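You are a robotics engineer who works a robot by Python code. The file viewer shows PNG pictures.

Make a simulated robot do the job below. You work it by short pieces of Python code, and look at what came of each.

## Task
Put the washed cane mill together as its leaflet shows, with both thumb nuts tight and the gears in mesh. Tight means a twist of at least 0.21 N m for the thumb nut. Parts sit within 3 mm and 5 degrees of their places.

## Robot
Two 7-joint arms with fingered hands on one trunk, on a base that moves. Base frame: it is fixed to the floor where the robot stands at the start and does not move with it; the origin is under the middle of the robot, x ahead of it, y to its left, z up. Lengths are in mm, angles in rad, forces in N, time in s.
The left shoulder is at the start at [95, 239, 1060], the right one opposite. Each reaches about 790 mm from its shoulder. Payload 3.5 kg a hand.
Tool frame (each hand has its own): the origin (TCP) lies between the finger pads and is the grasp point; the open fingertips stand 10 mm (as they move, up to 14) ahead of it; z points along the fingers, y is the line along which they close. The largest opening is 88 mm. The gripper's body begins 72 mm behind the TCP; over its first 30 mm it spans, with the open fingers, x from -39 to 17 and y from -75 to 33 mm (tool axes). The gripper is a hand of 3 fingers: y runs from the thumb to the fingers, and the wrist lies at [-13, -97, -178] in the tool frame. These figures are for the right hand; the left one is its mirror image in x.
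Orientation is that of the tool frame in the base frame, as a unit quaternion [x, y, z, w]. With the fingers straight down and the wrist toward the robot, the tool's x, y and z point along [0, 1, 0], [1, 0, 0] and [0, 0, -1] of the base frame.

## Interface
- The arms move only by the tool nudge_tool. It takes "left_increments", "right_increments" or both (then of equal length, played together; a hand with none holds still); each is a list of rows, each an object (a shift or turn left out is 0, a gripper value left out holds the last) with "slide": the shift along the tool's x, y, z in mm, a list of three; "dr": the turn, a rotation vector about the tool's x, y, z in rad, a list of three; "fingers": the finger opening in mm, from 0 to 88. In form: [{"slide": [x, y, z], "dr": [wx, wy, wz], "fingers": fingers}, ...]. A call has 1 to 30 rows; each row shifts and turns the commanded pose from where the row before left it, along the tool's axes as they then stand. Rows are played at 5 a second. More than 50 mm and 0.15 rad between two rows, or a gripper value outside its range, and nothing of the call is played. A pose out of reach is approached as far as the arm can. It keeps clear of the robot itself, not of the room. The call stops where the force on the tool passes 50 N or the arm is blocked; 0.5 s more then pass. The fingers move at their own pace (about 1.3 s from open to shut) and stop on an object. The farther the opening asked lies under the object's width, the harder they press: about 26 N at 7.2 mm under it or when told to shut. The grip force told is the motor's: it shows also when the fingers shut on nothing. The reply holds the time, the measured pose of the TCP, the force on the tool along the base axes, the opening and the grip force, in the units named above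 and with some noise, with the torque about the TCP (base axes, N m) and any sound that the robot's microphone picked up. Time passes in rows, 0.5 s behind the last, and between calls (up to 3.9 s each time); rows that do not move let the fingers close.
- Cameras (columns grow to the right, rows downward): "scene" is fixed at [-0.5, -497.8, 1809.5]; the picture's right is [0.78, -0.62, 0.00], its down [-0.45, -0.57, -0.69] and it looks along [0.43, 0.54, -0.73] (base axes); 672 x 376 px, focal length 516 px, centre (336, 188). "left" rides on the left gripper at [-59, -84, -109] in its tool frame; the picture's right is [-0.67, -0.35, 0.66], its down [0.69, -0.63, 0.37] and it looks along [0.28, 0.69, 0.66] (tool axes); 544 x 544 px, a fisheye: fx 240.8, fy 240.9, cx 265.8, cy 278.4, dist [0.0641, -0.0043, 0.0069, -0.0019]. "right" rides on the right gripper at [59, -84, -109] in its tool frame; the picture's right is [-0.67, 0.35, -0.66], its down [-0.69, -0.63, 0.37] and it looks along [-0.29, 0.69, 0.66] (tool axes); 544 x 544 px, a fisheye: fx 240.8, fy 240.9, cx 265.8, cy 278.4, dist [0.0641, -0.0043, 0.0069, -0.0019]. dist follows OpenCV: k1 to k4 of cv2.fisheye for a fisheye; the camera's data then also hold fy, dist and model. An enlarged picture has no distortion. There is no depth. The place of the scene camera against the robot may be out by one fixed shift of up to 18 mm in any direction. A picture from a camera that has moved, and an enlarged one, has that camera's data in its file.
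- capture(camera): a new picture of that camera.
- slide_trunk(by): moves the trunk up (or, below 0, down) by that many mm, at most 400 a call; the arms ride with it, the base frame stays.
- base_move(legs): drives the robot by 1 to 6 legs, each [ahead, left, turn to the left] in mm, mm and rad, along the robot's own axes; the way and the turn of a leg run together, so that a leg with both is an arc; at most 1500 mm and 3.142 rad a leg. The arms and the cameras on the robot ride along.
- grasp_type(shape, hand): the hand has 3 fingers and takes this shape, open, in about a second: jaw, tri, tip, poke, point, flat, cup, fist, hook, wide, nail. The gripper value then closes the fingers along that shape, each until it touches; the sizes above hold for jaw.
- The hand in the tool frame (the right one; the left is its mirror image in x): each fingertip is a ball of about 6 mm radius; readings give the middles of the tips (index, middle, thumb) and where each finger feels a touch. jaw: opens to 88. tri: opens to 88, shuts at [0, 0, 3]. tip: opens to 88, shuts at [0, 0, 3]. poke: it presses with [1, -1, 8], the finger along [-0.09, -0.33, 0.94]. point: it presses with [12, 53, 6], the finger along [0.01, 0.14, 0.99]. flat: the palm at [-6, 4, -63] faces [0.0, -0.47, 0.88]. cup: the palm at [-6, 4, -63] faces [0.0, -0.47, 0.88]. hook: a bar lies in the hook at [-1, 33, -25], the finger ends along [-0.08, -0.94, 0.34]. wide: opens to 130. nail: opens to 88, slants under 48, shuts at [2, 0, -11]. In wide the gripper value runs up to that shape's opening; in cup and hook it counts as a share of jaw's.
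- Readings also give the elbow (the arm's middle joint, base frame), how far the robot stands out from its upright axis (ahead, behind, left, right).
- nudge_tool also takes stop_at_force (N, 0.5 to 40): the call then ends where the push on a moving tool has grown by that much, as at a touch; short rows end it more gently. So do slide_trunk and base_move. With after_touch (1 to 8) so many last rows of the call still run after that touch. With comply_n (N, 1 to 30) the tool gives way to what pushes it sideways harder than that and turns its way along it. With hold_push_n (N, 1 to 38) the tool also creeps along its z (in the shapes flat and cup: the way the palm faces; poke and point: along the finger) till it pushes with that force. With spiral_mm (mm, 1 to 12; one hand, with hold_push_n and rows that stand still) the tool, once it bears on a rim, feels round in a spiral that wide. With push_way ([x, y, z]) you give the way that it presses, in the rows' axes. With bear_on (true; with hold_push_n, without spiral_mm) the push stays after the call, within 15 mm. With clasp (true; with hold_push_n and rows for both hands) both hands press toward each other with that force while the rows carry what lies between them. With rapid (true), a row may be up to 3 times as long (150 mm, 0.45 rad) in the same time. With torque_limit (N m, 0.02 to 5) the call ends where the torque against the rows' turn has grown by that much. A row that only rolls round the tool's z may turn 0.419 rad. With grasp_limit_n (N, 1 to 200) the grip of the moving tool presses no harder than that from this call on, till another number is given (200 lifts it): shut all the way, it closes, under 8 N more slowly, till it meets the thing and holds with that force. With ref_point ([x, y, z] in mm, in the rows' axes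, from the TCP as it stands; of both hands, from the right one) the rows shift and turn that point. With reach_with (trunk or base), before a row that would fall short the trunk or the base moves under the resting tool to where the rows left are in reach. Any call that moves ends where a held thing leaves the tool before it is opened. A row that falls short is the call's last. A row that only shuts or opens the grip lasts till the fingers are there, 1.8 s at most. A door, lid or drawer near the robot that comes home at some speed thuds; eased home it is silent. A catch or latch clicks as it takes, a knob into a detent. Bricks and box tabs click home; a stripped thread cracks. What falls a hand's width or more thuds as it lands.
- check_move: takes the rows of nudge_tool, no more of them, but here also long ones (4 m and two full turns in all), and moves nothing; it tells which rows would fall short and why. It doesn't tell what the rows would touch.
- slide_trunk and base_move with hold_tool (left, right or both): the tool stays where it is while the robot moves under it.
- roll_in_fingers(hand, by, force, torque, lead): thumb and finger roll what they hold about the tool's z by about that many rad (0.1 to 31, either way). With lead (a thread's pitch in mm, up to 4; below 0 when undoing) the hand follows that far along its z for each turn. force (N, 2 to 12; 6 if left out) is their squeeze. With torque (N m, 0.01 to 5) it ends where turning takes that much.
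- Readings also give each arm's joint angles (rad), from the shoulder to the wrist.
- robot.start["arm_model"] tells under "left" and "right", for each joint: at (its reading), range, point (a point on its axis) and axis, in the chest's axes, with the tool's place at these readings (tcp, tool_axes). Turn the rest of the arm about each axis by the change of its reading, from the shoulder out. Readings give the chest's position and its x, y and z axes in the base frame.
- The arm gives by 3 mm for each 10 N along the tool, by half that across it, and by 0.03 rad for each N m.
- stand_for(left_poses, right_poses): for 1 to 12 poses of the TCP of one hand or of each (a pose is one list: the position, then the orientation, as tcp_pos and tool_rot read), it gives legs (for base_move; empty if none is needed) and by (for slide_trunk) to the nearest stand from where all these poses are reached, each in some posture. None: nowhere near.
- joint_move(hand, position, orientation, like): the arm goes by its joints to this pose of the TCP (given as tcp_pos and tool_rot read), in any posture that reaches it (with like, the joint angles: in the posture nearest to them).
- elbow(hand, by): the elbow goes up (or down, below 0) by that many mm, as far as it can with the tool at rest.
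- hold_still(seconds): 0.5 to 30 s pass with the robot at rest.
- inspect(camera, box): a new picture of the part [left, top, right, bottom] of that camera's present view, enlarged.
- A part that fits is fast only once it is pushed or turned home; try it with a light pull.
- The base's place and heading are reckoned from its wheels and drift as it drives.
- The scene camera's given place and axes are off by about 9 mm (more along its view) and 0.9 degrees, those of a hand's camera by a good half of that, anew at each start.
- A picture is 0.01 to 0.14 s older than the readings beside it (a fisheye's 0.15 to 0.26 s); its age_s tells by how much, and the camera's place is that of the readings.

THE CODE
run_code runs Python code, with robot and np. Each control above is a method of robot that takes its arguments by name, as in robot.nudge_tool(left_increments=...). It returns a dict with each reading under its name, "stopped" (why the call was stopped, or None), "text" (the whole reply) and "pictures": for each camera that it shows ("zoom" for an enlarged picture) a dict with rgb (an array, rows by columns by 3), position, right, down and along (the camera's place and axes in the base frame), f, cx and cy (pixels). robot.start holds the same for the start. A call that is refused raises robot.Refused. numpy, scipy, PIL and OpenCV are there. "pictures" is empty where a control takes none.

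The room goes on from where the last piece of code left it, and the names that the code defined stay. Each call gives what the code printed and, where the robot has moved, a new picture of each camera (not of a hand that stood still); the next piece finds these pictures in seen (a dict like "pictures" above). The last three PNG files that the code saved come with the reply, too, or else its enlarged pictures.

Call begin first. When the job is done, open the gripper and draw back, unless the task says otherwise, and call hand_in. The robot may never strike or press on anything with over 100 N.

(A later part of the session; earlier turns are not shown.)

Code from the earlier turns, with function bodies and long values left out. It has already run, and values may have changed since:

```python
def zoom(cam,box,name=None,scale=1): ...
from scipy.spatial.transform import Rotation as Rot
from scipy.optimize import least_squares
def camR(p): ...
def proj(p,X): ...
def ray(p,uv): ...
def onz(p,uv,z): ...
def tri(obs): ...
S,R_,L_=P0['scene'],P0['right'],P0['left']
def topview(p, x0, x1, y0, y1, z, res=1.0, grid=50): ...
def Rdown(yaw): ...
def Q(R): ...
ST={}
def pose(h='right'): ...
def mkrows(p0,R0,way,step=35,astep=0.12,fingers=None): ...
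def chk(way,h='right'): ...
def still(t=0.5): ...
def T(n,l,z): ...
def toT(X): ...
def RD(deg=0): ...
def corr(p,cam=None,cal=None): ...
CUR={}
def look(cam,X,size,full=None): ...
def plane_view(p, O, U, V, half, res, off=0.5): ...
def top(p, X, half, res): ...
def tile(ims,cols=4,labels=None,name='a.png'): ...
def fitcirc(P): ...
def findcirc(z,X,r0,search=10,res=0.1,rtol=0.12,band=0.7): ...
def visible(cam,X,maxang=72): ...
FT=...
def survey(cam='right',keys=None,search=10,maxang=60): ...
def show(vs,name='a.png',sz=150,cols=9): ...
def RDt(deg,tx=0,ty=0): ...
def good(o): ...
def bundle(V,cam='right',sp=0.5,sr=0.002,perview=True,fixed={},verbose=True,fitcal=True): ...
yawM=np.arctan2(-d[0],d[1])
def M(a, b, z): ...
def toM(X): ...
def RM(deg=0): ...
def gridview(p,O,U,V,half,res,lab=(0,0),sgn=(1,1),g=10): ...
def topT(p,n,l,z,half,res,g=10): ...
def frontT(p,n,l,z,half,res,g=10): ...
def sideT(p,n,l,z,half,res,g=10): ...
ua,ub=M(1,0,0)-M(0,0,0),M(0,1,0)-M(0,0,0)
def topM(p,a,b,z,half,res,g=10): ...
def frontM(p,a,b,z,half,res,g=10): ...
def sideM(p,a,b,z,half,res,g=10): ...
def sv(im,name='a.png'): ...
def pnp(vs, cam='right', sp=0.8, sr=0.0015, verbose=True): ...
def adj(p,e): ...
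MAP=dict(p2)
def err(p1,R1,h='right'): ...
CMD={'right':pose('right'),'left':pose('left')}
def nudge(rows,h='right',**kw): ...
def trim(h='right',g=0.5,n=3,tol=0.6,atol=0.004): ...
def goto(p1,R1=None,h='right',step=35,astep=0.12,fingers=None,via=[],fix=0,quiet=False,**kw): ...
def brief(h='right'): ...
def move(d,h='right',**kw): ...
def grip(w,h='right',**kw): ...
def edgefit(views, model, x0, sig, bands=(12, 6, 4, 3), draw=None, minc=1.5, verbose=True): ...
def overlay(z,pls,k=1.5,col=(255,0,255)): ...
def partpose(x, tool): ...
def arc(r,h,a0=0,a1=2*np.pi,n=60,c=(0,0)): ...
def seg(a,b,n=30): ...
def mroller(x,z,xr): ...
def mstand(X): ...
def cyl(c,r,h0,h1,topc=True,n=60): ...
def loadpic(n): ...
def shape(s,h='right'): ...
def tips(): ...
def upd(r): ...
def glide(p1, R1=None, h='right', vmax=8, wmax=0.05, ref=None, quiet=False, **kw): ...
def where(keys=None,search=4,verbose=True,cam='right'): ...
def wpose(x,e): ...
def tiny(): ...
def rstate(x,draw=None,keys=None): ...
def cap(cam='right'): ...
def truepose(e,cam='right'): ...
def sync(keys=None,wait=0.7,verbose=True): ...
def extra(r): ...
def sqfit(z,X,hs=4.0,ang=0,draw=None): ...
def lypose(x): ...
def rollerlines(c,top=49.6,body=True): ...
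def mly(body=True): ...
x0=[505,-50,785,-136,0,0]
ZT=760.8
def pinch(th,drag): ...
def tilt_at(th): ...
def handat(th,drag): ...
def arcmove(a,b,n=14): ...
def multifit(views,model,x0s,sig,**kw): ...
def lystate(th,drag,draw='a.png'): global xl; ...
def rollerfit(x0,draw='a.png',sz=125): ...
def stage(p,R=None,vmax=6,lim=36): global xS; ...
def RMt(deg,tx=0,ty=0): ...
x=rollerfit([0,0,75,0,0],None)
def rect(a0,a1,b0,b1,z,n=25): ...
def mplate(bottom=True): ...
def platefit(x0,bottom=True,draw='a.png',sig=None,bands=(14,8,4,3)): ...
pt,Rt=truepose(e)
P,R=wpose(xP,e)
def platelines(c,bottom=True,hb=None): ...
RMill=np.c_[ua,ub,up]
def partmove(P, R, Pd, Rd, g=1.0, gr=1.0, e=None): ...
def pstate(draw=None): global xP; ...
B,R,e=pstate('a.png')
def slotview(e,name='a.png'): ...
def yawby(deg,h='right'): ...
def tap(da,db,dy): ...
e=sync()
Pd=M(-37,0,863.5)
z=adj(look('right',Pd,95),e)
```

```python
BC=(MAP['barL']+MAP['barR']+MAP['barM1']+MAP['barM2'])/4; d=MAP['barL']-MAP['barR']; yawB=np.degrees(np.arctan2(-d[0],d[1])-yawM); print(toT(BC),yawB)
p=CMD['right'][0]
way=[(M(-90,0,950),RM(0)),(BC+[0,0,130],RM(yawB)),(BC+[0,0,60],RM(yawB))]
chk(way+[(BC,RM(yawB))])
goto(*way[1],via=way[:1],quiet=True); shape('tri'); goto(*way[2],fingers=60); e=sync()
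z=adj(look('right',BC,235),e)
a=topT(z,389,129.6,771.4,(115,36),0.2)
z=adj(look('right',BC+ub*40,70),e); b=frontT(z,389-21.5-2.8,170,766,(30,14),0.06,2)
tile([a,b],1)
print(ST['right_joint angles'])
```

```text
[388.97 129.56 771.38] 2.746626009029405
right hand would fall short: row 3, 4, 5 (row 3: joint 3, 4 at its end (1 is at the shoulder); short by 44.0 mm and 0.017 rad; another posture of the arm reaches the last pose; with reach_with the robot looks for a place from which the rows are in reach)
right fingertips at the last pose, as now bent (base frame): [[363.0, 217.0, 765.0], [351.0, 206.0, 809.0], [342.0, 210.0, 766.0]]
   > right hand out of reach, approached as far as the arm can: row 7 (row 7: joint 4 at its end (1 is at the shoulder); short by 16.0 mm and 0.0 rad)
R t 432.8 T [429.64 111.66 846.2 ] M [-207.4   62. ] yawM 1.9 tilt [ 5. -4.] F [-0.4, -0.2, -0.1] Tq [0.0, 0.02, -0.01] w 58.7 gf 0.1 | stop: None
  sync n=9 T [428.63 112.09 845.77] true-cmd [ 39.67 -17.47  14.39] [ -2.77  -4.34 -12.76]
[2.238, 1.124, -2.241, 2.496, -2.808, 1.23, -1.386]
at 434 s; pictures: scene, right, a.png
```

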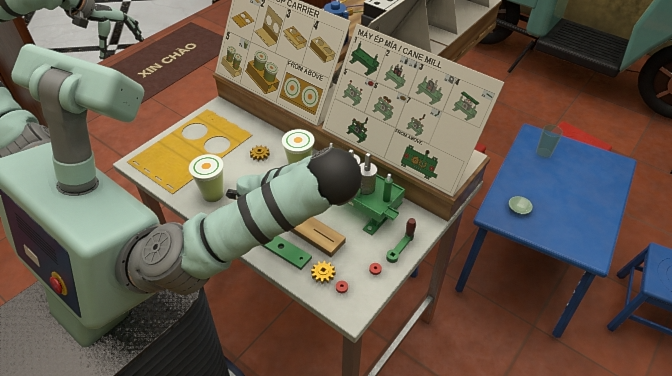

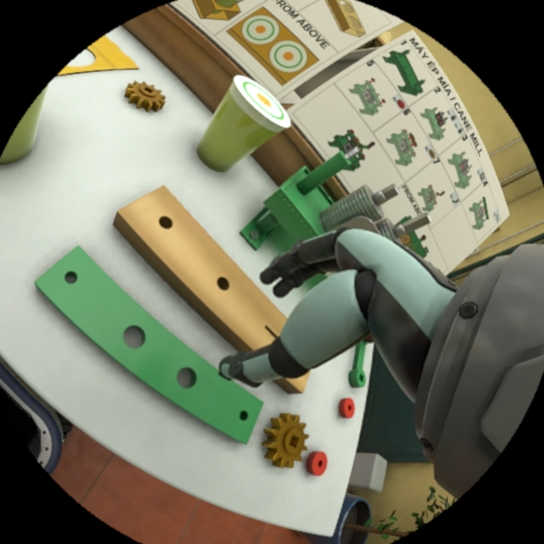

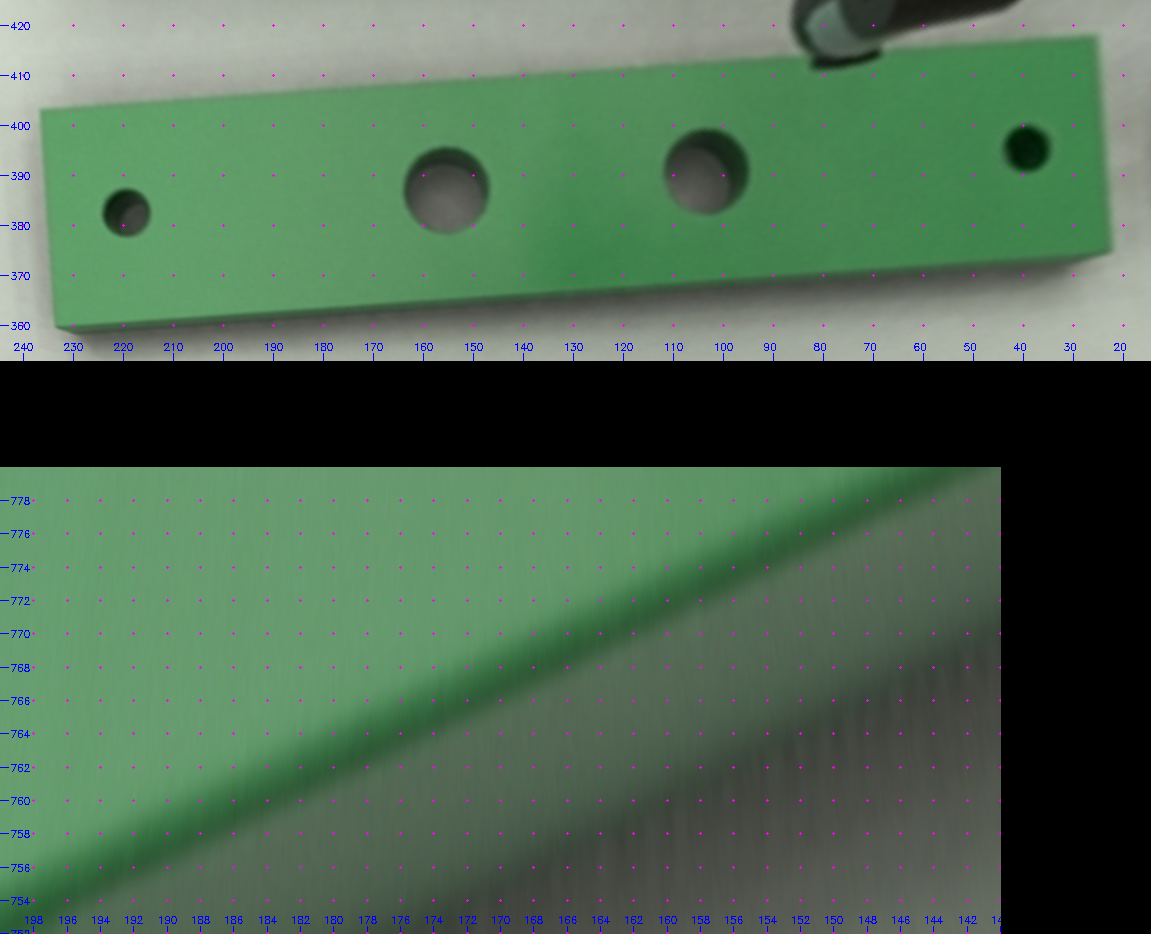

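```python
r=upd(robot.slide_trunk(by=120)); extra(r); brief(); print(ST['chest position'],ST['chest axes'],ST['left_tcp_pos'],ST['right_joint angles'])
CMD['right']=pose('right'); CMD['left']=pose('left'); sync()
way=[(BC+[0,0,130],RM(yawB)),(BC+[0,0,60],RM(yawB)),(BC,RM(yawB)),(BC+[0,0,60],RM(0)),(M(-120,0,975),RM(0)),(M(0,0,975),RM(0)),(M(0,0,908),RM(0))]
r=chk(way)
```

```text
R t 435.5 T [431.22 109.14 962.2 ] M [-205.88   59.45] yawM 1.9 tilt [ 6. -2.] F [-0.2, -0.5, 0.0] Tq [0.02, -0.04, -0.01] w 60.1 gf 0.0 | stop: None
[-61.5, 262.2, 1198.2] [[0.9699, 0.2258, -0.0907], [-0.2268, 0.9739, -0.0003], [0.0883, 0.0209, 0.9959]] [247.3, 628.1, 1279.9] [1.78, 1.143, -1.925, 2.316, -2.77, 1.26, -1.667]
  sync n=9 T [430.03 109.55 963.84] true-cmd [-1.19  0.41  1.64] [-0.75  0.21  2.77]
right hand would fall short: row 1, 2, 3, 4, 5 (row 1: joint 5 at its end (1 is at the shoulder); short by 45.0 mm and 0.0 rad; another posture of the arm reaches the last pose; with reach_with the robot looks for a place from which the rows are in reach)
right fingertips at the last pose, as now bent (base frame): [[643.0, 211.0, 904.0], [647.0, 198.0, 905.0], [574.0, 186.0, 905.0]]
at 436 s; pictures: scene, right, left, 1621_zoom.png, 1622_zoom.png, 1623_zoom.png
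```

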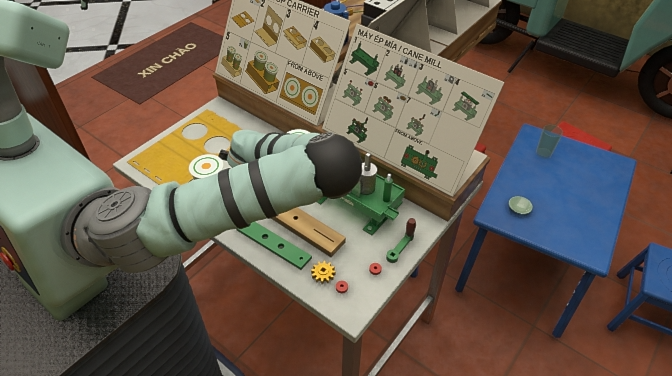

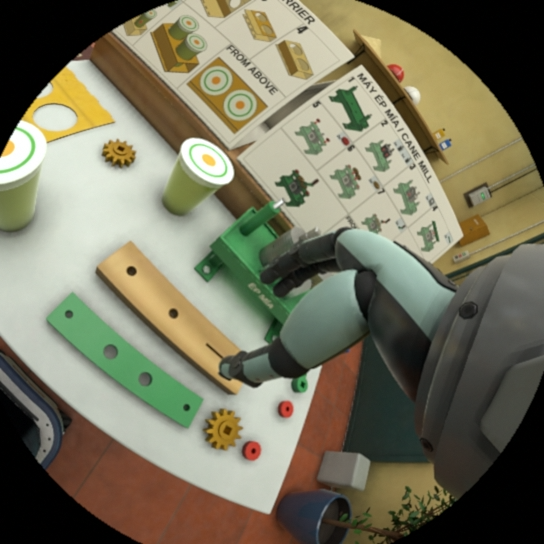

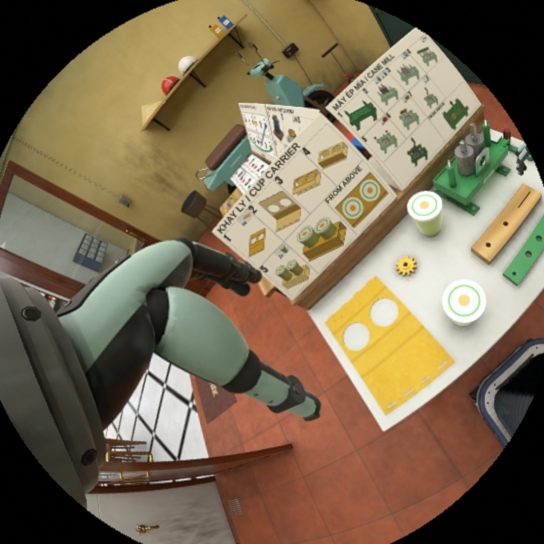

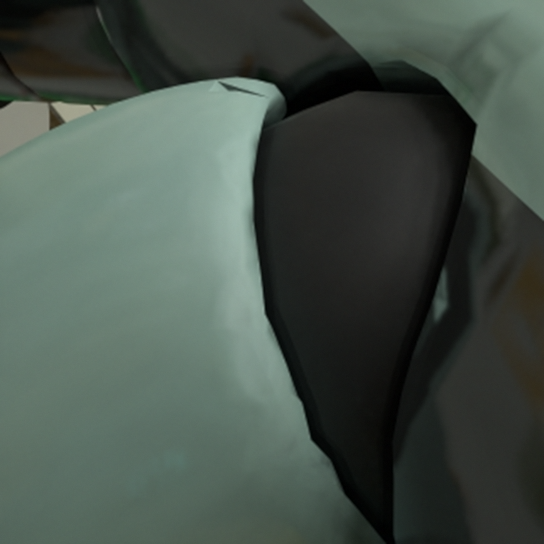

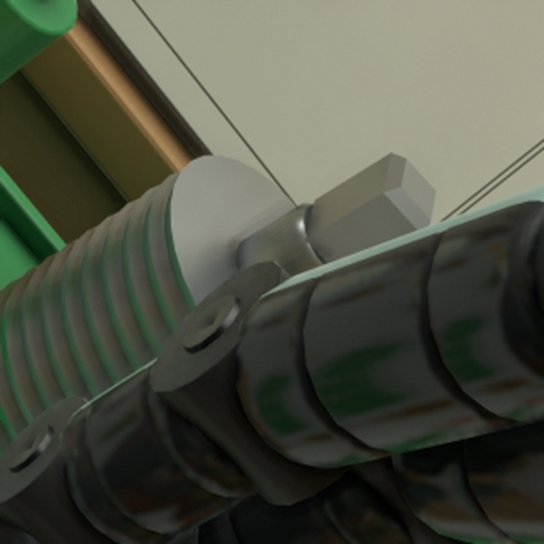

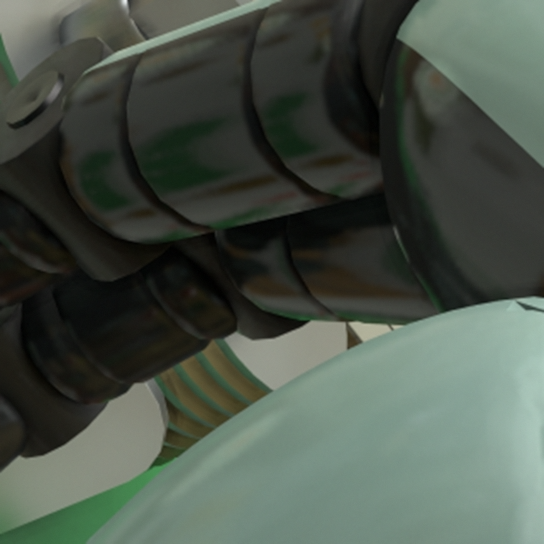

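```python
AM=robot.start['arm_model']
def fk(q,h='right',chest=None,pts=False):
    m=AM[h]; cp,cR=chest or (np.array(ST['chest position']),np.array(ST['chest axes']).T)
    R=np.eye(3); t=np.zeros(3); P=[]
    for i in range(7):
        a=np.array(m['axis'][i]); a/=np.linalg.norm(a); p=np.array(m['point'][i]); P.append(cp+cR@(R@p+t))
        Ri=Rot.from_rotvec(a*(q[i]-m['at'][i])).as_matrix(); t=t+R@(p-Ri@p); R=R@Ri
    out=(cp+cR@(R@np.array(m['tcp'])+t),cR@R@np.array(m['tool_axes']).T)
    return out+(np.array(P),) if pts else out
q=np.array(ST['right_joint angles']); p,R=fk(q); print(p,pose()[0],Rot.from_matrix(R@pose()[1].T).magnitude())
LIM=np.array(AM['right']['range'])
def ik(p,R,q0,h='right',chest=None,wq=0.02):
    lim=np.array(AM[h]['range'])
    def res(q):
        a,B=fk(q,h,chest); u=(2*q-lim.sum(1))/(lim[:,1]-lim[:,0])
        return np.r_[(a-p)/1.0,Rot.from_matrix(B@R.T).as_rotvec()*200,u**5*0.5,(q-q0)*wq]
    s=least_squares(res,np.clip(q0,lim[:,0]+.01,lim[:,1]-.01),bounds=(lim[:,0],lim[:,1]),max_nfev=150)
    return s.x,np.linalg.norm(s.fun[:6]),np.minimum(s.x-lim[:,0],lim[:,1]-s.x).min()
rng=np.random.default_rng(0)
sols=[]
for i in range(24):
    qq,er,mg=ik(BC,RM(yawB),rng.uniform(LIM[:,0],LIM[:,1]))
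    if er<1 and not any(np.abs(qq-s).max()<0.3 for s in sols):
        sols.append(qq); q2,er2,mg2=ik(M(0,0,940),RM(0),qq)
        print(qq,'margin %.2f'%mg,'elbow',toT(fk(qq,pts=True)[2][3]),'| mill',q2,'%.1f %.2f'%(er2,mg2))
tiny()
```

```text
[393.73 200.82 966.41] [395.3 202.9 963. ] 0.0066587601736585
[ 0.39  0.7  -0.93  2.02  2.77  1.52 -2.47] margin 0.09 elbow [ 149.85 -138.28  966.9 ] | mill [ 0.84  0.45 -0.39  1.44  2.86  1.64 -3.  ] 40.9 0.00
[ 0.49  0.76 -1.05  2.03  0.53 -1.5   1.68] margin 0.49 elbow [ 172.44 -148.04  986.4 ] | mill [ 1.06  0.77 -0.82  1.34  1.16 -1.36  1.09] 0.0 1.17
[ 0.08  0.32 -0.52  2.01  0.38 -1.52  1.02] margin 0.51 elbow [ 60.98 -53.1  904.54] | mill [ 0.89  0.5  -0.34  1.33  0.94 -1.6   0.9 ] 0.0 0.90
[-0.09 -0.18 -0.17  2.    2.53  1.42  2.73] margin 0.22 elbow [ 11.34  86.6  899.44] | mill [ 0.96 -0.13  0.56  1.34  2.36  1.69  2.37] 0.0 0.27
at 436 s; pictures: a.png
```

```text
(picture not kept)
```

```python
pj=T(440,-40,1100)
r=chk([(pj,RM(0))]); assert 'every row' in r['text']
goto(pj,RM(0))
qq,er,mg=ik(pj,RM(0),np.array([0.9,1.2,-1.0,2.2,0.8,-1.4,1.3]),wq=0.5); print(qq,er,mg)
r=upd(robot.joint_move(hand='right',position=[float(v) for v in pj],orientation=Q(RM(0)),like=[float(v) for v in qq])); extra(r); brief(); print(ST['right_joint angles'],ST['right_elbow'])
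CMD['right']=pose('right'); sync()
r=chk(way)
tiny()
```

```text
every row is in reach
right fingertips at the last pose, as now bent (base frame): [[472.0, 74.0, 1096.0], [475.0, 61.0, 1097.0], [403.0, 49.0, 1097.0]]
R t 437.9 T [ 441.45  -41.13 1103.6 ] M [-199.12  -91.02] yawM 0.2 tilt [-3. 10.] F [-0.9, 0.5, -0.2] Tq [0.01, 0.01, 0.0] w 60.1 gf 0.1 | stop: None
[ 1.09  1.69 -0.79  2.22  1.72 -1.38  1.33] 0.001745768768708527 0.2928090807890249
R t 441.9 T [ 440.9   -40.39 1100.  ] M [-199.65  -90.26] yawM 0.0 tilt [ 0. -3.] F [-0.1, 0.5, 0.1] Tq [-0.02, -0.04, 0.03] w 60.1 gf 0.2 | stop: None
[1.04, 1.689, -0.744, 2.231, 1.71, -1.386, 1.33] [188.4, -215.0, 1268.7]
  sync n=12 T [ 439.53  -40.22 1100.6 ] true-cmd [-1.37  0.16  0.6 ] [-1.18  0.48  0.23]
every row is in reach
right fingertips at the last pose, as now bent (base frame): [[642.0, 212.0, 905.0], [646.0, 199.0, 906.0], [573.0, 188.0, 906.0]]
at 443 s; pictures: scene, right, a.png
```

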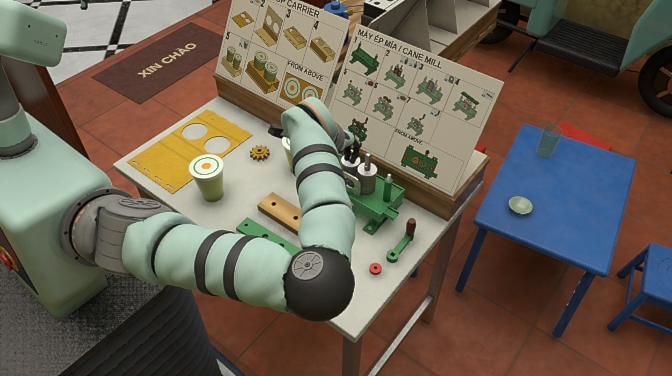

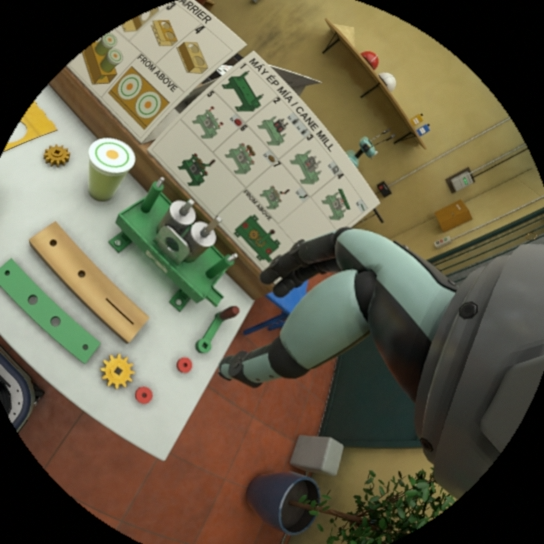

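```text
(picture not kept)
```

```python
FT['rackL']=(T(474.5,208.1,781),6.7); FT['rackS']=(T(476.2,130.9,781),6.7)
FT['gear2']=(onz(CUR['right'],(56.5,154),777.5),12.8); FT['cup2']=(T(428,395,870.4),12)
print(toT(FT['gear2'][0]), toT(onz(L_,(333,454),870)))
NEW=['rackL','rackS','gear2','cup2']; W=[]
def addview(keys,search=10):
    e=sync(); v=survey(keys=keys,search=search,maxang=72)
    for k,o in v.items(): o['za']=adj(o['z'],e)
    W.append(v); print({k:(round(o['r'],1),round(float(o['inl']),2)) for k,o in v.items()})
addview(NEW)
r=chk([(T(480,280,1020),RM(0))]); goto(T(480,280,1020),RM(0),quiet=True); addview(NEW,16)
goto(T(420,180,960),RM(10),quiet=True); addview(NEW,16)
goto(BC+[0,0,110],RM(yawB),quiet=True); addview(NEW,16)
show(W,sz=130,cols=8)
```

```text
[595.51 383.38 777.5 ] [399.18 368.79 870.  ]
  sync n=11 T [ 439.62  -40.22 1100.45] true-cmd [ 0.08  0.01 -0.15] [-0.43  0.21  0.17]
{'rackL': (np.float64(6.9), 1.0), 'rackS': (np.float64(6.9), 1.0), 'gear2': (np.float64(12.9), 1.0)}
every row is in reach
right fingertips at the last pose, as now bent (base frame): [[437.0, 396.0, 1018.0], [441.0, 383.0, 1019.0], [368.0, 372.0, 1019.0]]
  sync n=9 T [ 481.64  280.53 1021.38] true-cmd [1.64 0.53 1.38] [ 0.12 -3.12 -0.92]
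{'rackL': (np.float64(6.9), 1.0), 'rackS': (np.float64(6.9), 1.0), 'gear2': (np.float64(13.0), 1.0), 'cup2': (np.float64(10.5), 0.32)}
  sync n=9 T [418.61 181.67 959.18] true-cmd [-1.39  1.67 -0.82] [ 3.36  2.97 -3.03]
{'rackL': (np.float64(6.9), 1.0), 'rackS': (np.float64(6.9), 1.0), 'gear2': (np.float64(13.0), 1.0), 'cup2': (np.float64(10.4), 0.29)}
  sync n=9 T [389.07 129.36 882.86] true-cmd [ 0.1  -0.2   1.48] [ 1.11 -0.13  2.71]
{'rackL': (np.float64(6.8), 1.0), 'rackS': (np.float64(6.9), 1.0), 'gear2': (np.float64(12.9), 0.99), 'cup2': (np.float64(13.6), 0.29)}
at 450 s; pictures: scene, right, a.png
```

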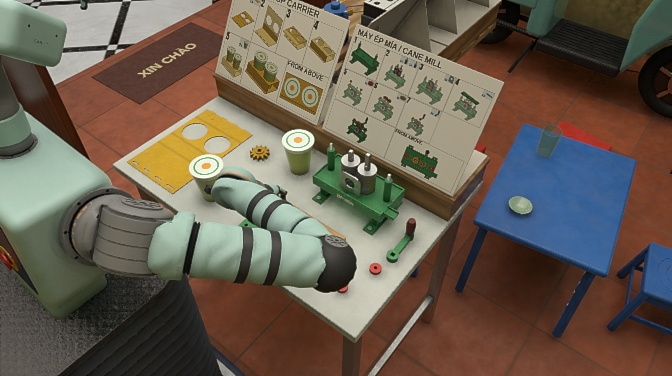

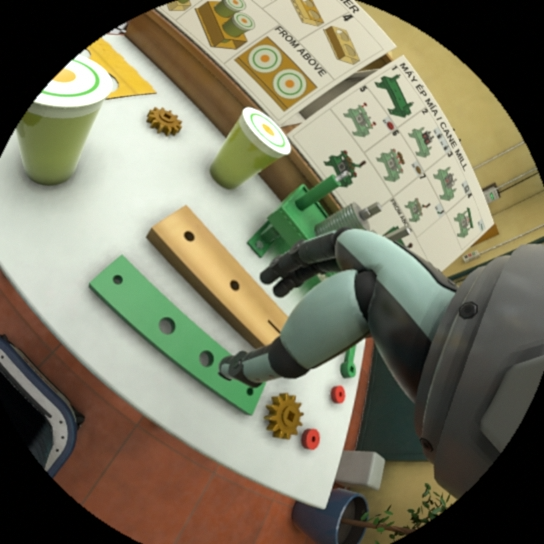

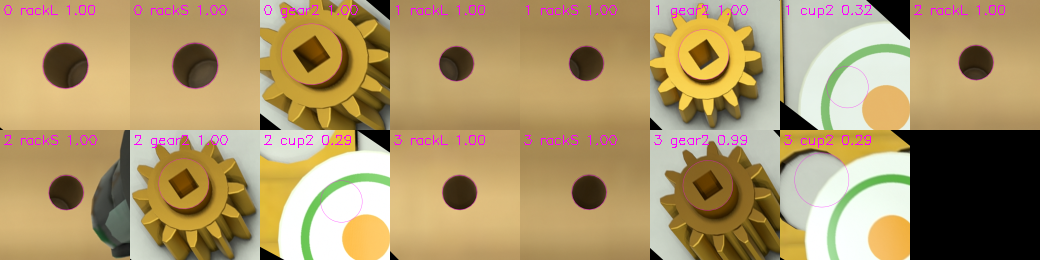

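```python
for k in NEW[:3]:
    X,rr=tri([(v[k]['za'],v[k]['uv']) for v in W if k in v]); print(k,toT(X),rr); FT[k]=(X,FT[k][1]); MAP[k]=X
FT['rackL']=(MAP['rackL'],6.9);FT['rackS']=(MAP['rackS'],6.9)
gp=BC.copy(); gp[2]=ZT+10
goto(gp+[0,0,14],RM(yawB),step=15,fingers=56,quiet=True); sync()
goto(gp+[0,0,5],RM(yawB),step=4,quiet=True); sync()
r=move([0,0,-9],step=1,stop_at_force=2.5); e=sync(); tips()
pt,Rt=truepose(e); print('bar centre in tool',Rt.T@(BC-pt))
z=adj(look('right',pt,90),e); sv(z['rgb'])
```

```text
rackL [474.55 208.13 781.51] [0.0, 0.0, 0.0, 0.0]
rackS [476.29 130.99 781.51] [0.0, 0.0, 0.0, 0.0]
gear2 [600.41 389.51 777.97] [0.1, 0.1, 0.0, 0.0]
  sync n=6 T [388.64 128.02 785.12] true-cmd [-0.33 -1.54  0.32] [ 0.82 -0.5   3.02]
  sync n=5 T [389.15 130.26 773.83] true-cmd [ 0.19  0.7  -1.97] [1.04 0.34 3.39]
   > stopped in row 7 (right hand): the force on the tool changed by as much as was asked; the commanded pose now lies on the row's line, as far along as the tool got
R t 456.5 T [389.52 129.97 770.8 ] M [-247.09   81.24] yawM 2.9 tilt [0. 0.] F [-0.6, 0.9, 2.2] Tq [0.02, -0.07, -0.03] w 56.3 gf 0.1 | stop: stopped in row 7 (right hand): the force on the tool changed by as much as was asked; the commanded pose now lies on the row's line, as far along as the tool got
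  sync n=5 T [388.58 130.3  770.24] true-cmd [-0.94  0.33 -0.56] [ 0.85 -1.26  0.75]
   tips [[7.3, 34.3, 3.4], [-6.2, 34.4, 3.3], [-0.8, -33.9, 2.6]] touch [None, [-9.7, 33.5, 10.3], None] mean [-0.37, -0.08, 1.77]
bar centre in tool [-0.77  0.34 -1.14]
at 457 s; pictures: scene, right, a.png
```

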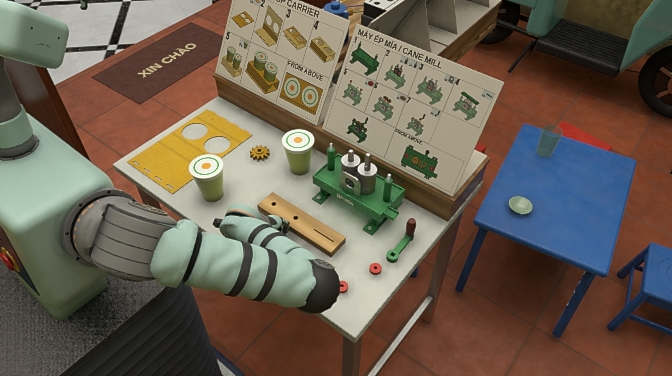

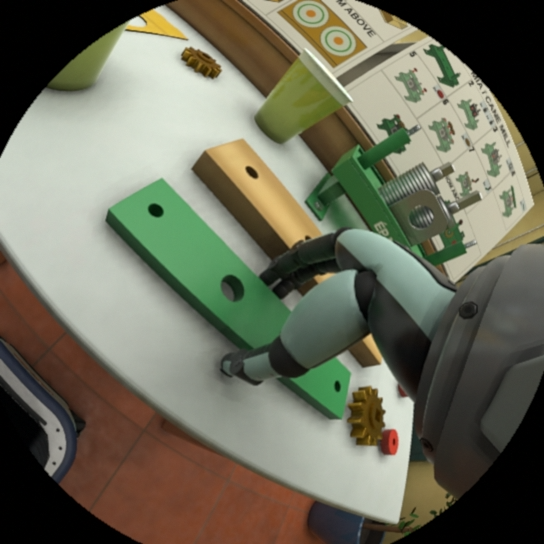

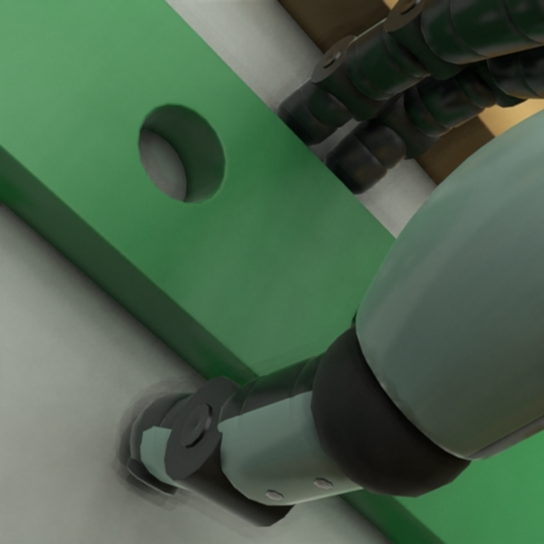

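```python
def barlines(c):
    o=[seg([-22,-104,0],[-22,104,0],70),seg([22,-104,0],[22,104,0],70),seg([-20,106,0],[20,106,0],15),seg([-20,-106,0],[20,-106,0],15)]
    if c[0]<-25: o.append(seg([-22,-104,-10.3],[-22,104,-10.3],50))
    for b,r in((90,4.8),(-90,4.8),(26,8.6),(-26,8.6)): o.append(arc(r,0,n=30,c=(0,b)))
    return o
def mbar(x,z,xr):
    P,R=partpose(x,z['tool']); Pr,Rr=partpose(xr,z['tool']); c=Rr.T@(z['position']-Pr)
    return [P+p@R.T for p in barlines(c)]
def barfit(x0,draw='a.png',multi=False):
    cap(); P,R=partpose(x0,CUR['right']['tool'])
    zs=[look('right',P+R[:,1]*b,s) for b,s in((85,62),(26,62),(-80,75))]
    x0=np.array(x0,float)
    st=[x0]+([x0+[0,0,0,a,b,c] for a in(-4,4) for b in(-2,0,2) for c in(-1.5,1.5)] if multi else [])
    x=multifit(zs,mbar,st,[3,3,3,4,3,3],bands=(20,12,6,3),minc=1.0)
    if draw: tile([overlay(z,mbar(x,z,x),0.85) for z in zs],3,name=draw)
    return x
xB=barfit([-0.8,0.3,-1.1,0,0,0],None)
move(-ub*0.6+[0,0,0.3],quiet=True)
for f in (7,16):
    grip(0,grasp_limit_n=f); still(0.6); tips()
xB=barfit(xB,None)
glide(CMD['right'][0]+[0,0,6],vmax=1.5); still(1.5); tips()
xB=barfit(xB,'a.png',True)
```

```text
fit [-0.7   0.2  -1.37  0.78 -0.   -0.15] sd [0.04 0.04 0.05 0.08 0.04 0.03] inl 251/1020
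R t 459.2 T [390.91 129.35 769.7 ] M [-245.71   80.58] yawM 2.9 tilt [-1. -2.] F [1.8, 0.9, 0.3] Tq [-0.01, -0.02, -0.02] w 40.6 gf 7.0 | stop: None
   tips [[6.7, 26.6, 4.2], [-6.9, 26.7, 3.5], [0.5, -25.6, 2.5]] touch [[8.5, 24.3, 5.0], [-7.7, 22.8, 2.5], [-0.3, -21.3, 1.8]] mean [1.54, 0.71, 0.65]
R t 460.5 T [390.91 129.35 769.8 ] M [-245.71   80.58] yawM 3.0 tilt [-1. -2.] F [2.1, 0.9, 0.3] Tq [0.02, -0.04, 0.05] w 37.6 gf 16.0 | stop: None
   tips [[7.2, 26.0, 3.6], [-7.1, 25.5, 3.1], [0.7, -24.8, 2.9]] touch [[8.4, 23.2, 3.8], [-6.9, 22.9, 3.7], [1.1, -20.6, 2.5]] mean [2.31, 0.66, 0.47]
fit [ 0.15 -0.76 -1.63  0.78 -0.   -0.17] sd [0.04 0.04 0.05 0.07 0.04 0.03] inl 244/1020
R t 462.9 T [389.07 129.36 772.6 ] M [-247.55   80.63] yawM 2.9 tilt [-4. -2.] F [-0.8, 0.8, -7.1] Tq [0.0, -0.02, 0.01] w 36.2 gf 16.2 | stop: None
   tips [[7.2, 26.0, 3.6], [-6.6, 25.8, 3.9], [0.7, -24.8, 2.9]] touch [[8.4, 21.8, 4.2], [-7.5, 22.0, 4.1], [0.4, -22.4, 2.5]] mean [0.05, -0.05, -7.06]
fit [ 0.23 -1.29 -0.74  0.54  0.63 -0.49] sd [0.04 0.04 0.06 0.08 0.04 0.03] inl 226/1020
at 464 s; pictures: scene, right, a.png
```

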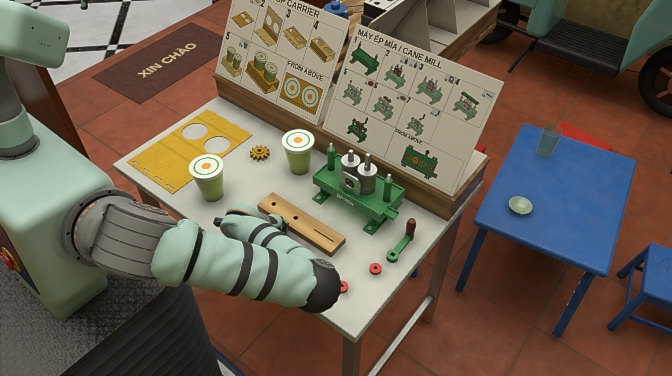

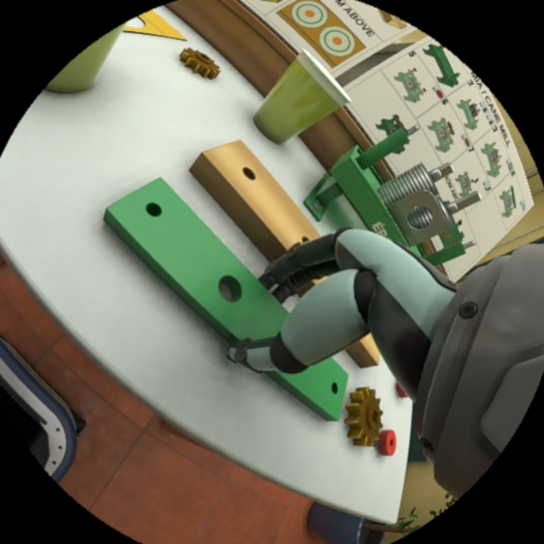

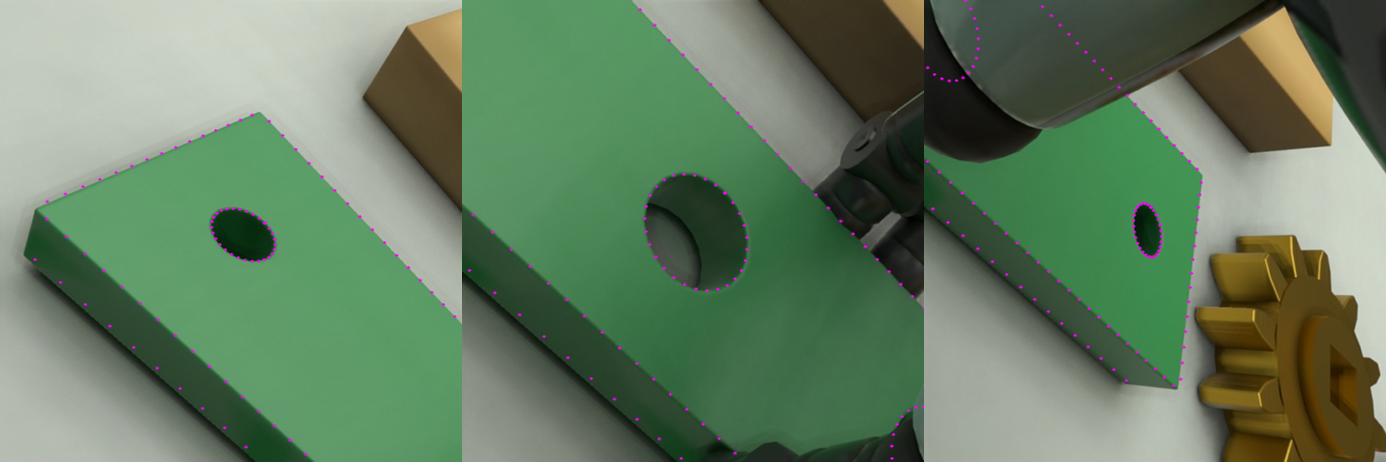

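```python
for k in('barL','barR','barM1','barM2'): MAP.pop(k)
grip(0,grasp_limit_n=22); still(1); tips(); xB=barfit(xB,None)
glide(CMD['right'][0]+[0,0,5],vmax=2,quiet=True)
for i in range(2):
    p=CMD['right'][0].copy()
    glide(p+ub*35,vmax=6,quiet=True); glide(p+ub*35-ua*20,vmax=6,quiet=True); glide(p+[0,0,6],vmax=6,quiet=True); glide(p,vmax=3,quiet=True)
    still(0.7); tips(); xB=barfit(xB,None)
tiny()
```

```text
R t 464.9 T [389.07 129.36 772.5 ] M [-247.55   80.63] yawM 2.9 tilt [-4. -2.] F [-0.2, -0.6, -6.2] Tq [0.03, 0.01, 0.01] w 35.0 gf 22.0 | stop: None
   tips [[7.0, 26.6, 3.3], [-7.6, 24.8, 2.6], [0.7, -24.8, 2.9]] touch [[7.1, 21.3, 3.1], [-7.3, 22.1, 3.0], [0.4, -22.0, 2.9]] mean [0.04, 0.18, -7.17]
fit [-0.25 -1.24 -0.75  0.3   0.3  -1.  ] sd [0.04 0.04 0.05 0.08 0.04 0.03] inl 230/1020
   tips [[7.0, 26.6, 3.3], [-8.1, 26.2, 3.3], [-0.4, -25.0, 2.7]] touch [[7.5, 22.1, 2.5], [-7.7, 22.0, 2.9], [0.5, -22.1, 3.9]] mean [0.54, 0.02, -6.77]
fit [-0.54 -1.09 -0.59  0.43  0.11 -0.41] sd [0.03 0.04 0.05 0.07 0.04 0.03] inl 222/1020
   tips [[7.0, 26.6, 3.3], [-8.1, 26.2, 3.3], [-0.4, -25.0, 2.7]] touch [[6.8, 22.4, 2.7], [-7.6, 22.1, 3.1], [-0.3, -21.8, 3.2]] mean [-0.12, -0.25, -7.21]
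fit [-0.57 -1.13 -0.45  0.44  0.13 -0.4 ] sd [0.03 0.04 0.05 0.08 0.04 0.03] inl 221/1020
at 484 s; pictures: scene, right, a.png
```

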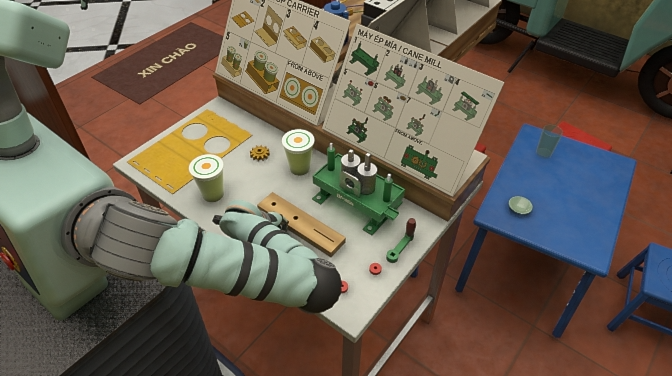

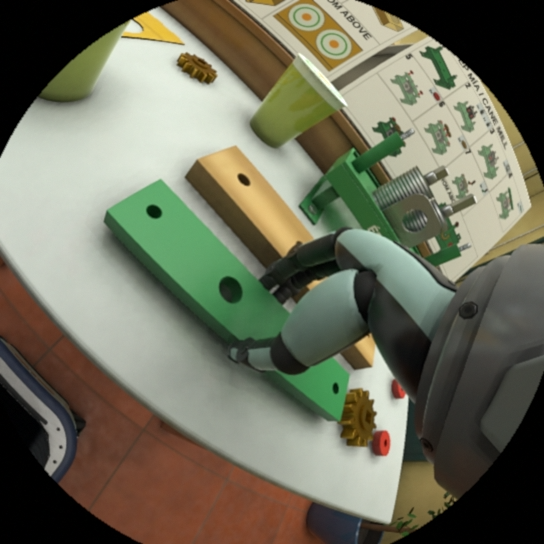

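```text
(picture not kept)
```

```python
def bstage(p,R=None,vmax=7):
    global xB
    r=glide(p,R,vmax=vmax); still(0.6); xB=barfit(xB,None)
    assert not r['stopped'] and xB[2]<1.2
sync(wait=0)
p=CMD['right'][0]
way=[([p[0],p[1],805],RM(yawB)),(M(-120,0,805),RM(0.4)),(M(-115,0,970),RM(0.4)),(M(1,0.5,970),RM(0.4))]
r=chk(way); assert 'every row' in r['text']
for wv in way: bstage(*wv,vmax=8)
def bstate(draw=None):
    global xB
    still(0.7); xB=barfit(xB,draw); e,v=where(verbose=False); P,R=wpose(xB,e); B=P-10.3*R[:,2]
    print('  bottom M',toM(B),'rot',np.degrees(Rot.from_matrix(RMill.T@R).as_rotvec()),[k for k,o in v.items() if good(o)],'F',ST['right_mean force'])
    return B,R,e
B,R,e=bstate('a.png')
```

```text
sync n=3 T [389.84 130.13 780.14] true-cmd [ 1.25  0.43 -1.39] [-0.06  1.39  0.01]
every row is in reach
right fingertips at the last pose, as now bent (base frame): [[633.0, 208.0, 969.0], [636.0, 194.0, 969.0], [585.0, 189.0, 969.0]]
R t 485.3 T [391.32 129.77 805.5 ] M [-245.29   80.99] yawM 2.5 tilt [ 0. -3.] F [0.1, -0.6, -7.9] Tq [-0.01, 0.04, 0.0] w 33.8 gf 22.1 | stop: None
fit [-0.53 -1.09 -0.33  0.32  0.2  -0.46] sd [0.04 0.04 0.05 0.08 0.04 0.03] inl 216/1020
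R t 492.7 T [519.39  48.85 805.3 ] M [-119.12   -2.86] yawM 0.2 tilt [-3. -0.] F [0.1, -0.1, -7.5] Tq [0.01, 0.0, 0.01] w 33.8 gf 22.3 | stop: None
fit [-0.51 -1.13 -0.02  0.27  0.11 -0.5 ] sd [0.04 0.04 0.05 0.08 0.04 0.03] inl 219/1020
R t 499.7 T [522.23  51.38 970.7 ] M [-116.23   -0.4 ] yawM 0.2 tilt [-3. -0.] F [-0.3, 0.1, -6.3] Tq [-0.02, -0.01, -0.01] w 33.8 gf 21.8 | stop: None
fit [-0.37 -1.24  0.37  0.18 -0.6  -0.37] sd [0.04 0.05 0.06 0.09 0.04 0.03] inl 224/1020
R t 505.0 T [638.02  53.5  970.  ] M [-0.42 -0.95] yawM 0.2 tilt [-3. -0.] F [0.7, -0.3, -7.0] Tq [-0.02, 0.0, 0.0] w 33.8 gf 22.4 | stop: None
fit [-0.38 -1.26  0.88  0.19 -0.71 -0.41] sd [0.03 0.04 0.05 0.08 0.04 0.03] inl 221/1020
fit [-0.37 -1.26  0.9   0.19 -0.72 -0.42] sd [0.03 0.04 0.05 0.08 0.04 0.03] inl 228/1020
  bottom M [ -1.33   0.2  959.04] rot [-0.78  0.34 -0.24] ['crank', 'cup1', 'nutB', 'rackS'] F [-0.11, 0.18, -7.29]
at 506 s; pictures: scene, right, a.png
```

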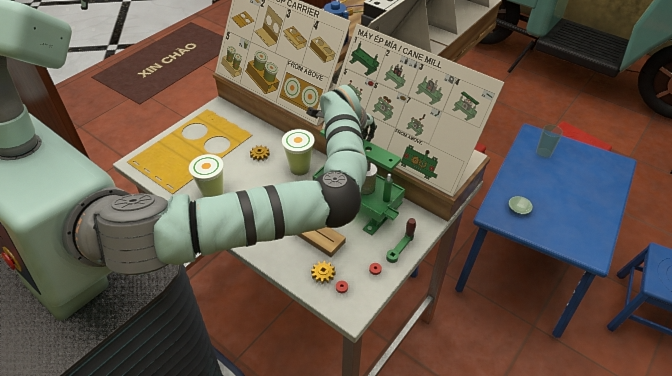

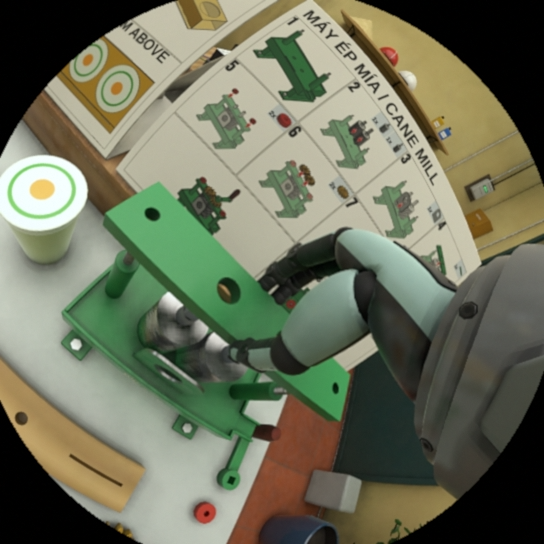

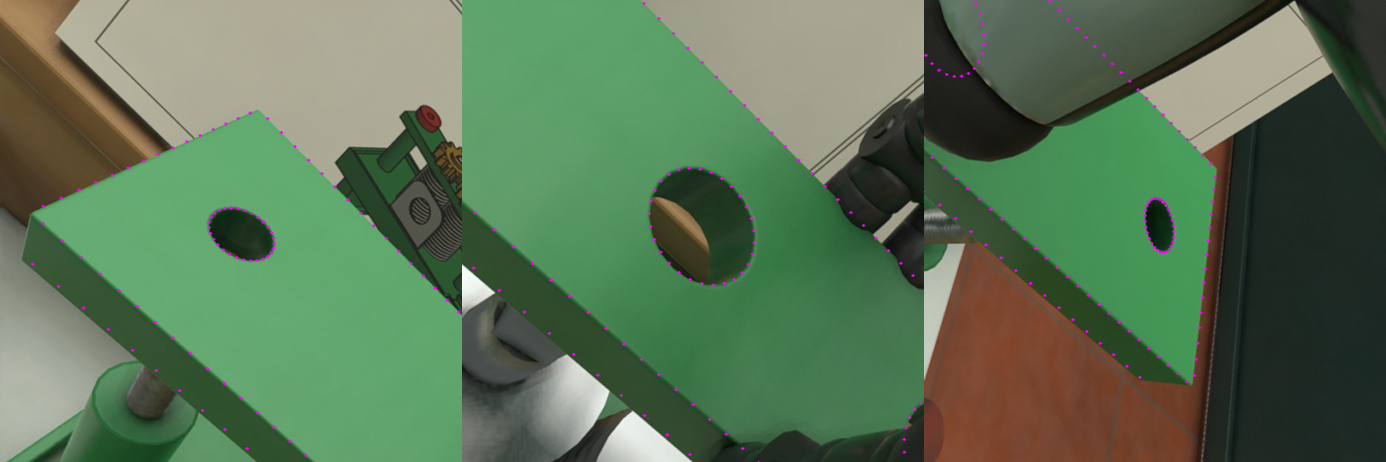

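```python
glide(*partmove(B,R,M(-0.2,0.1,953),RMill,gr=0.8,e=e),vmax=2,quiet=True)
r=move([0,0,-15],step=2,stop_at_force=3); B,R,e=bstate()
if not r['stopped']:
    glide(*partmove(B,R,M(-0.2,0.1,934.5),RMill,g=0.8,gr=0.7,e=e),vmax=1.5,quiet=True)
    r=move([0,0,-11],step=2,stop_at_force=3); B,R,e=bstate('a.png')
```

```text
R t 509.6 T [641.65  53.7  949.7 ] M [ 3.22 -0.84] yawM 0.2 tilt [ 3. 13.] F [-0.1, -0.6, -6.4] Tq [0.03, -0.01, 0.01] w 33.9 gf 22.2 | stop: None
fit [-0.1  -1.3   1.    0.27 -0.56 -0.36] sd [0.03 0.04 0.05 0.08 0.04 0.03] inl 223/1020
  bottom M [  0.99  -0.3  938.05] rot [ 0.02 -0.06 -0.16] ['crank', 'cup1', 'nutB'] F [-0.1, -0.06, -7.09]
R t 513.1 T [639.71  53.73 934.7 ] M [ 1.28 -0.77] yawM 0.2 tilt [5. 9.] F [-0.2, 0.4, -7.3] Tq [0.0, 0.03, 0.0] w 34.3 gf 22.5 | stop: None
fit [-0.45 -1.2   0.98  0.42 -0.64  0.26] sd [0.03 0.04 0.05 0.08 0.04 0.03] inl 224/1020
  bottom M [ -0.1   -0.72 924.1 ] rot [-0.06  0.08  0.45] ['crank', 'cup1', 'nutB'] F [0.28, -0.18, -6.85]
at 514 s; pictures: scene, right, a.png
```

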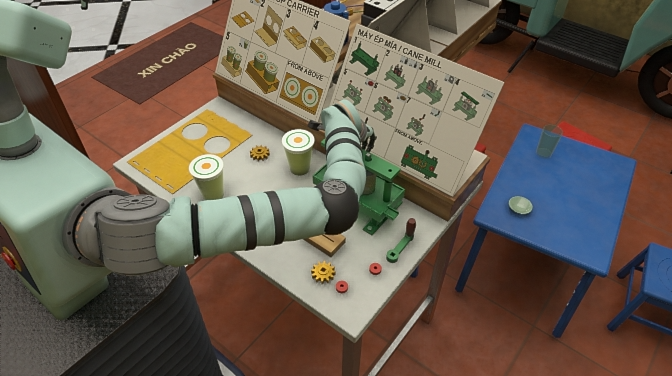

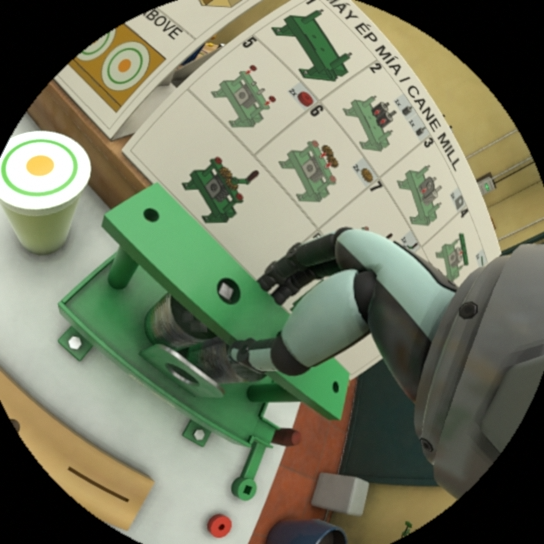

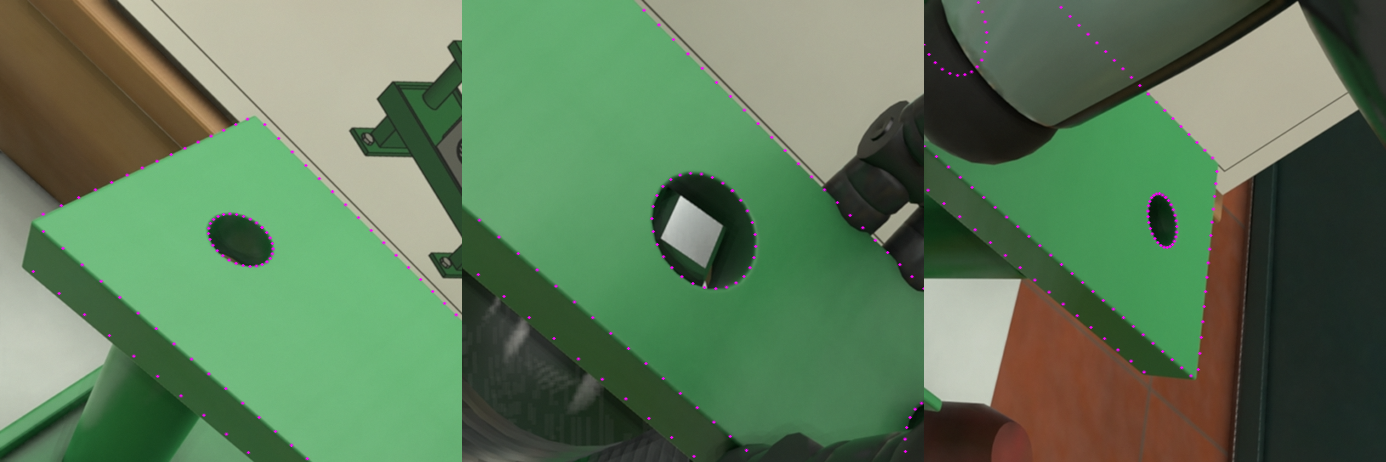

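```python
glide(*partmove(B,R,M(-0.1,0.0,922),RMill,g=0.8,gr=0.7,e=e),vmax=1,quiet=True)
r=move([0,0,-24],step=1.5,stop_at_force=5); B,R,e=bstate('a.png')
```

```text
> stopped in row 16 (right hand): the force on the tool changed by as much as was asked; the commanded pose now lies on the row's line, as far along as the tool got
R t 518.6 T [639.61  53.75 913.3 ] M [ 1.18 -0.74] yawM 0.2 tilt [ 6. 11.] F [0.2, -1.0, -5.1] Tq [-0.01, 0.04, 0.05] w 34.1 gf 21.9 | stop: stopped in row 16 (right hand): the force on the tool changed by as much as was asked; the commanded pose now lies on the row's line, as far along as the tool got
fit [ 0.04 -1.37  1.01  0.66 -0.56 -0.74] sd [0.06 0.05 0.06 0.09 0.05 0.04] inl 173/1020
  bottom M [  0.     0.77 902.64] rot [ 0.    0.32 -0.49] ['crank', 'cup1', 'studL'] F [-0.72, -0.7, -4.96]
at 519 s; pictures: scene, right, a.png
```

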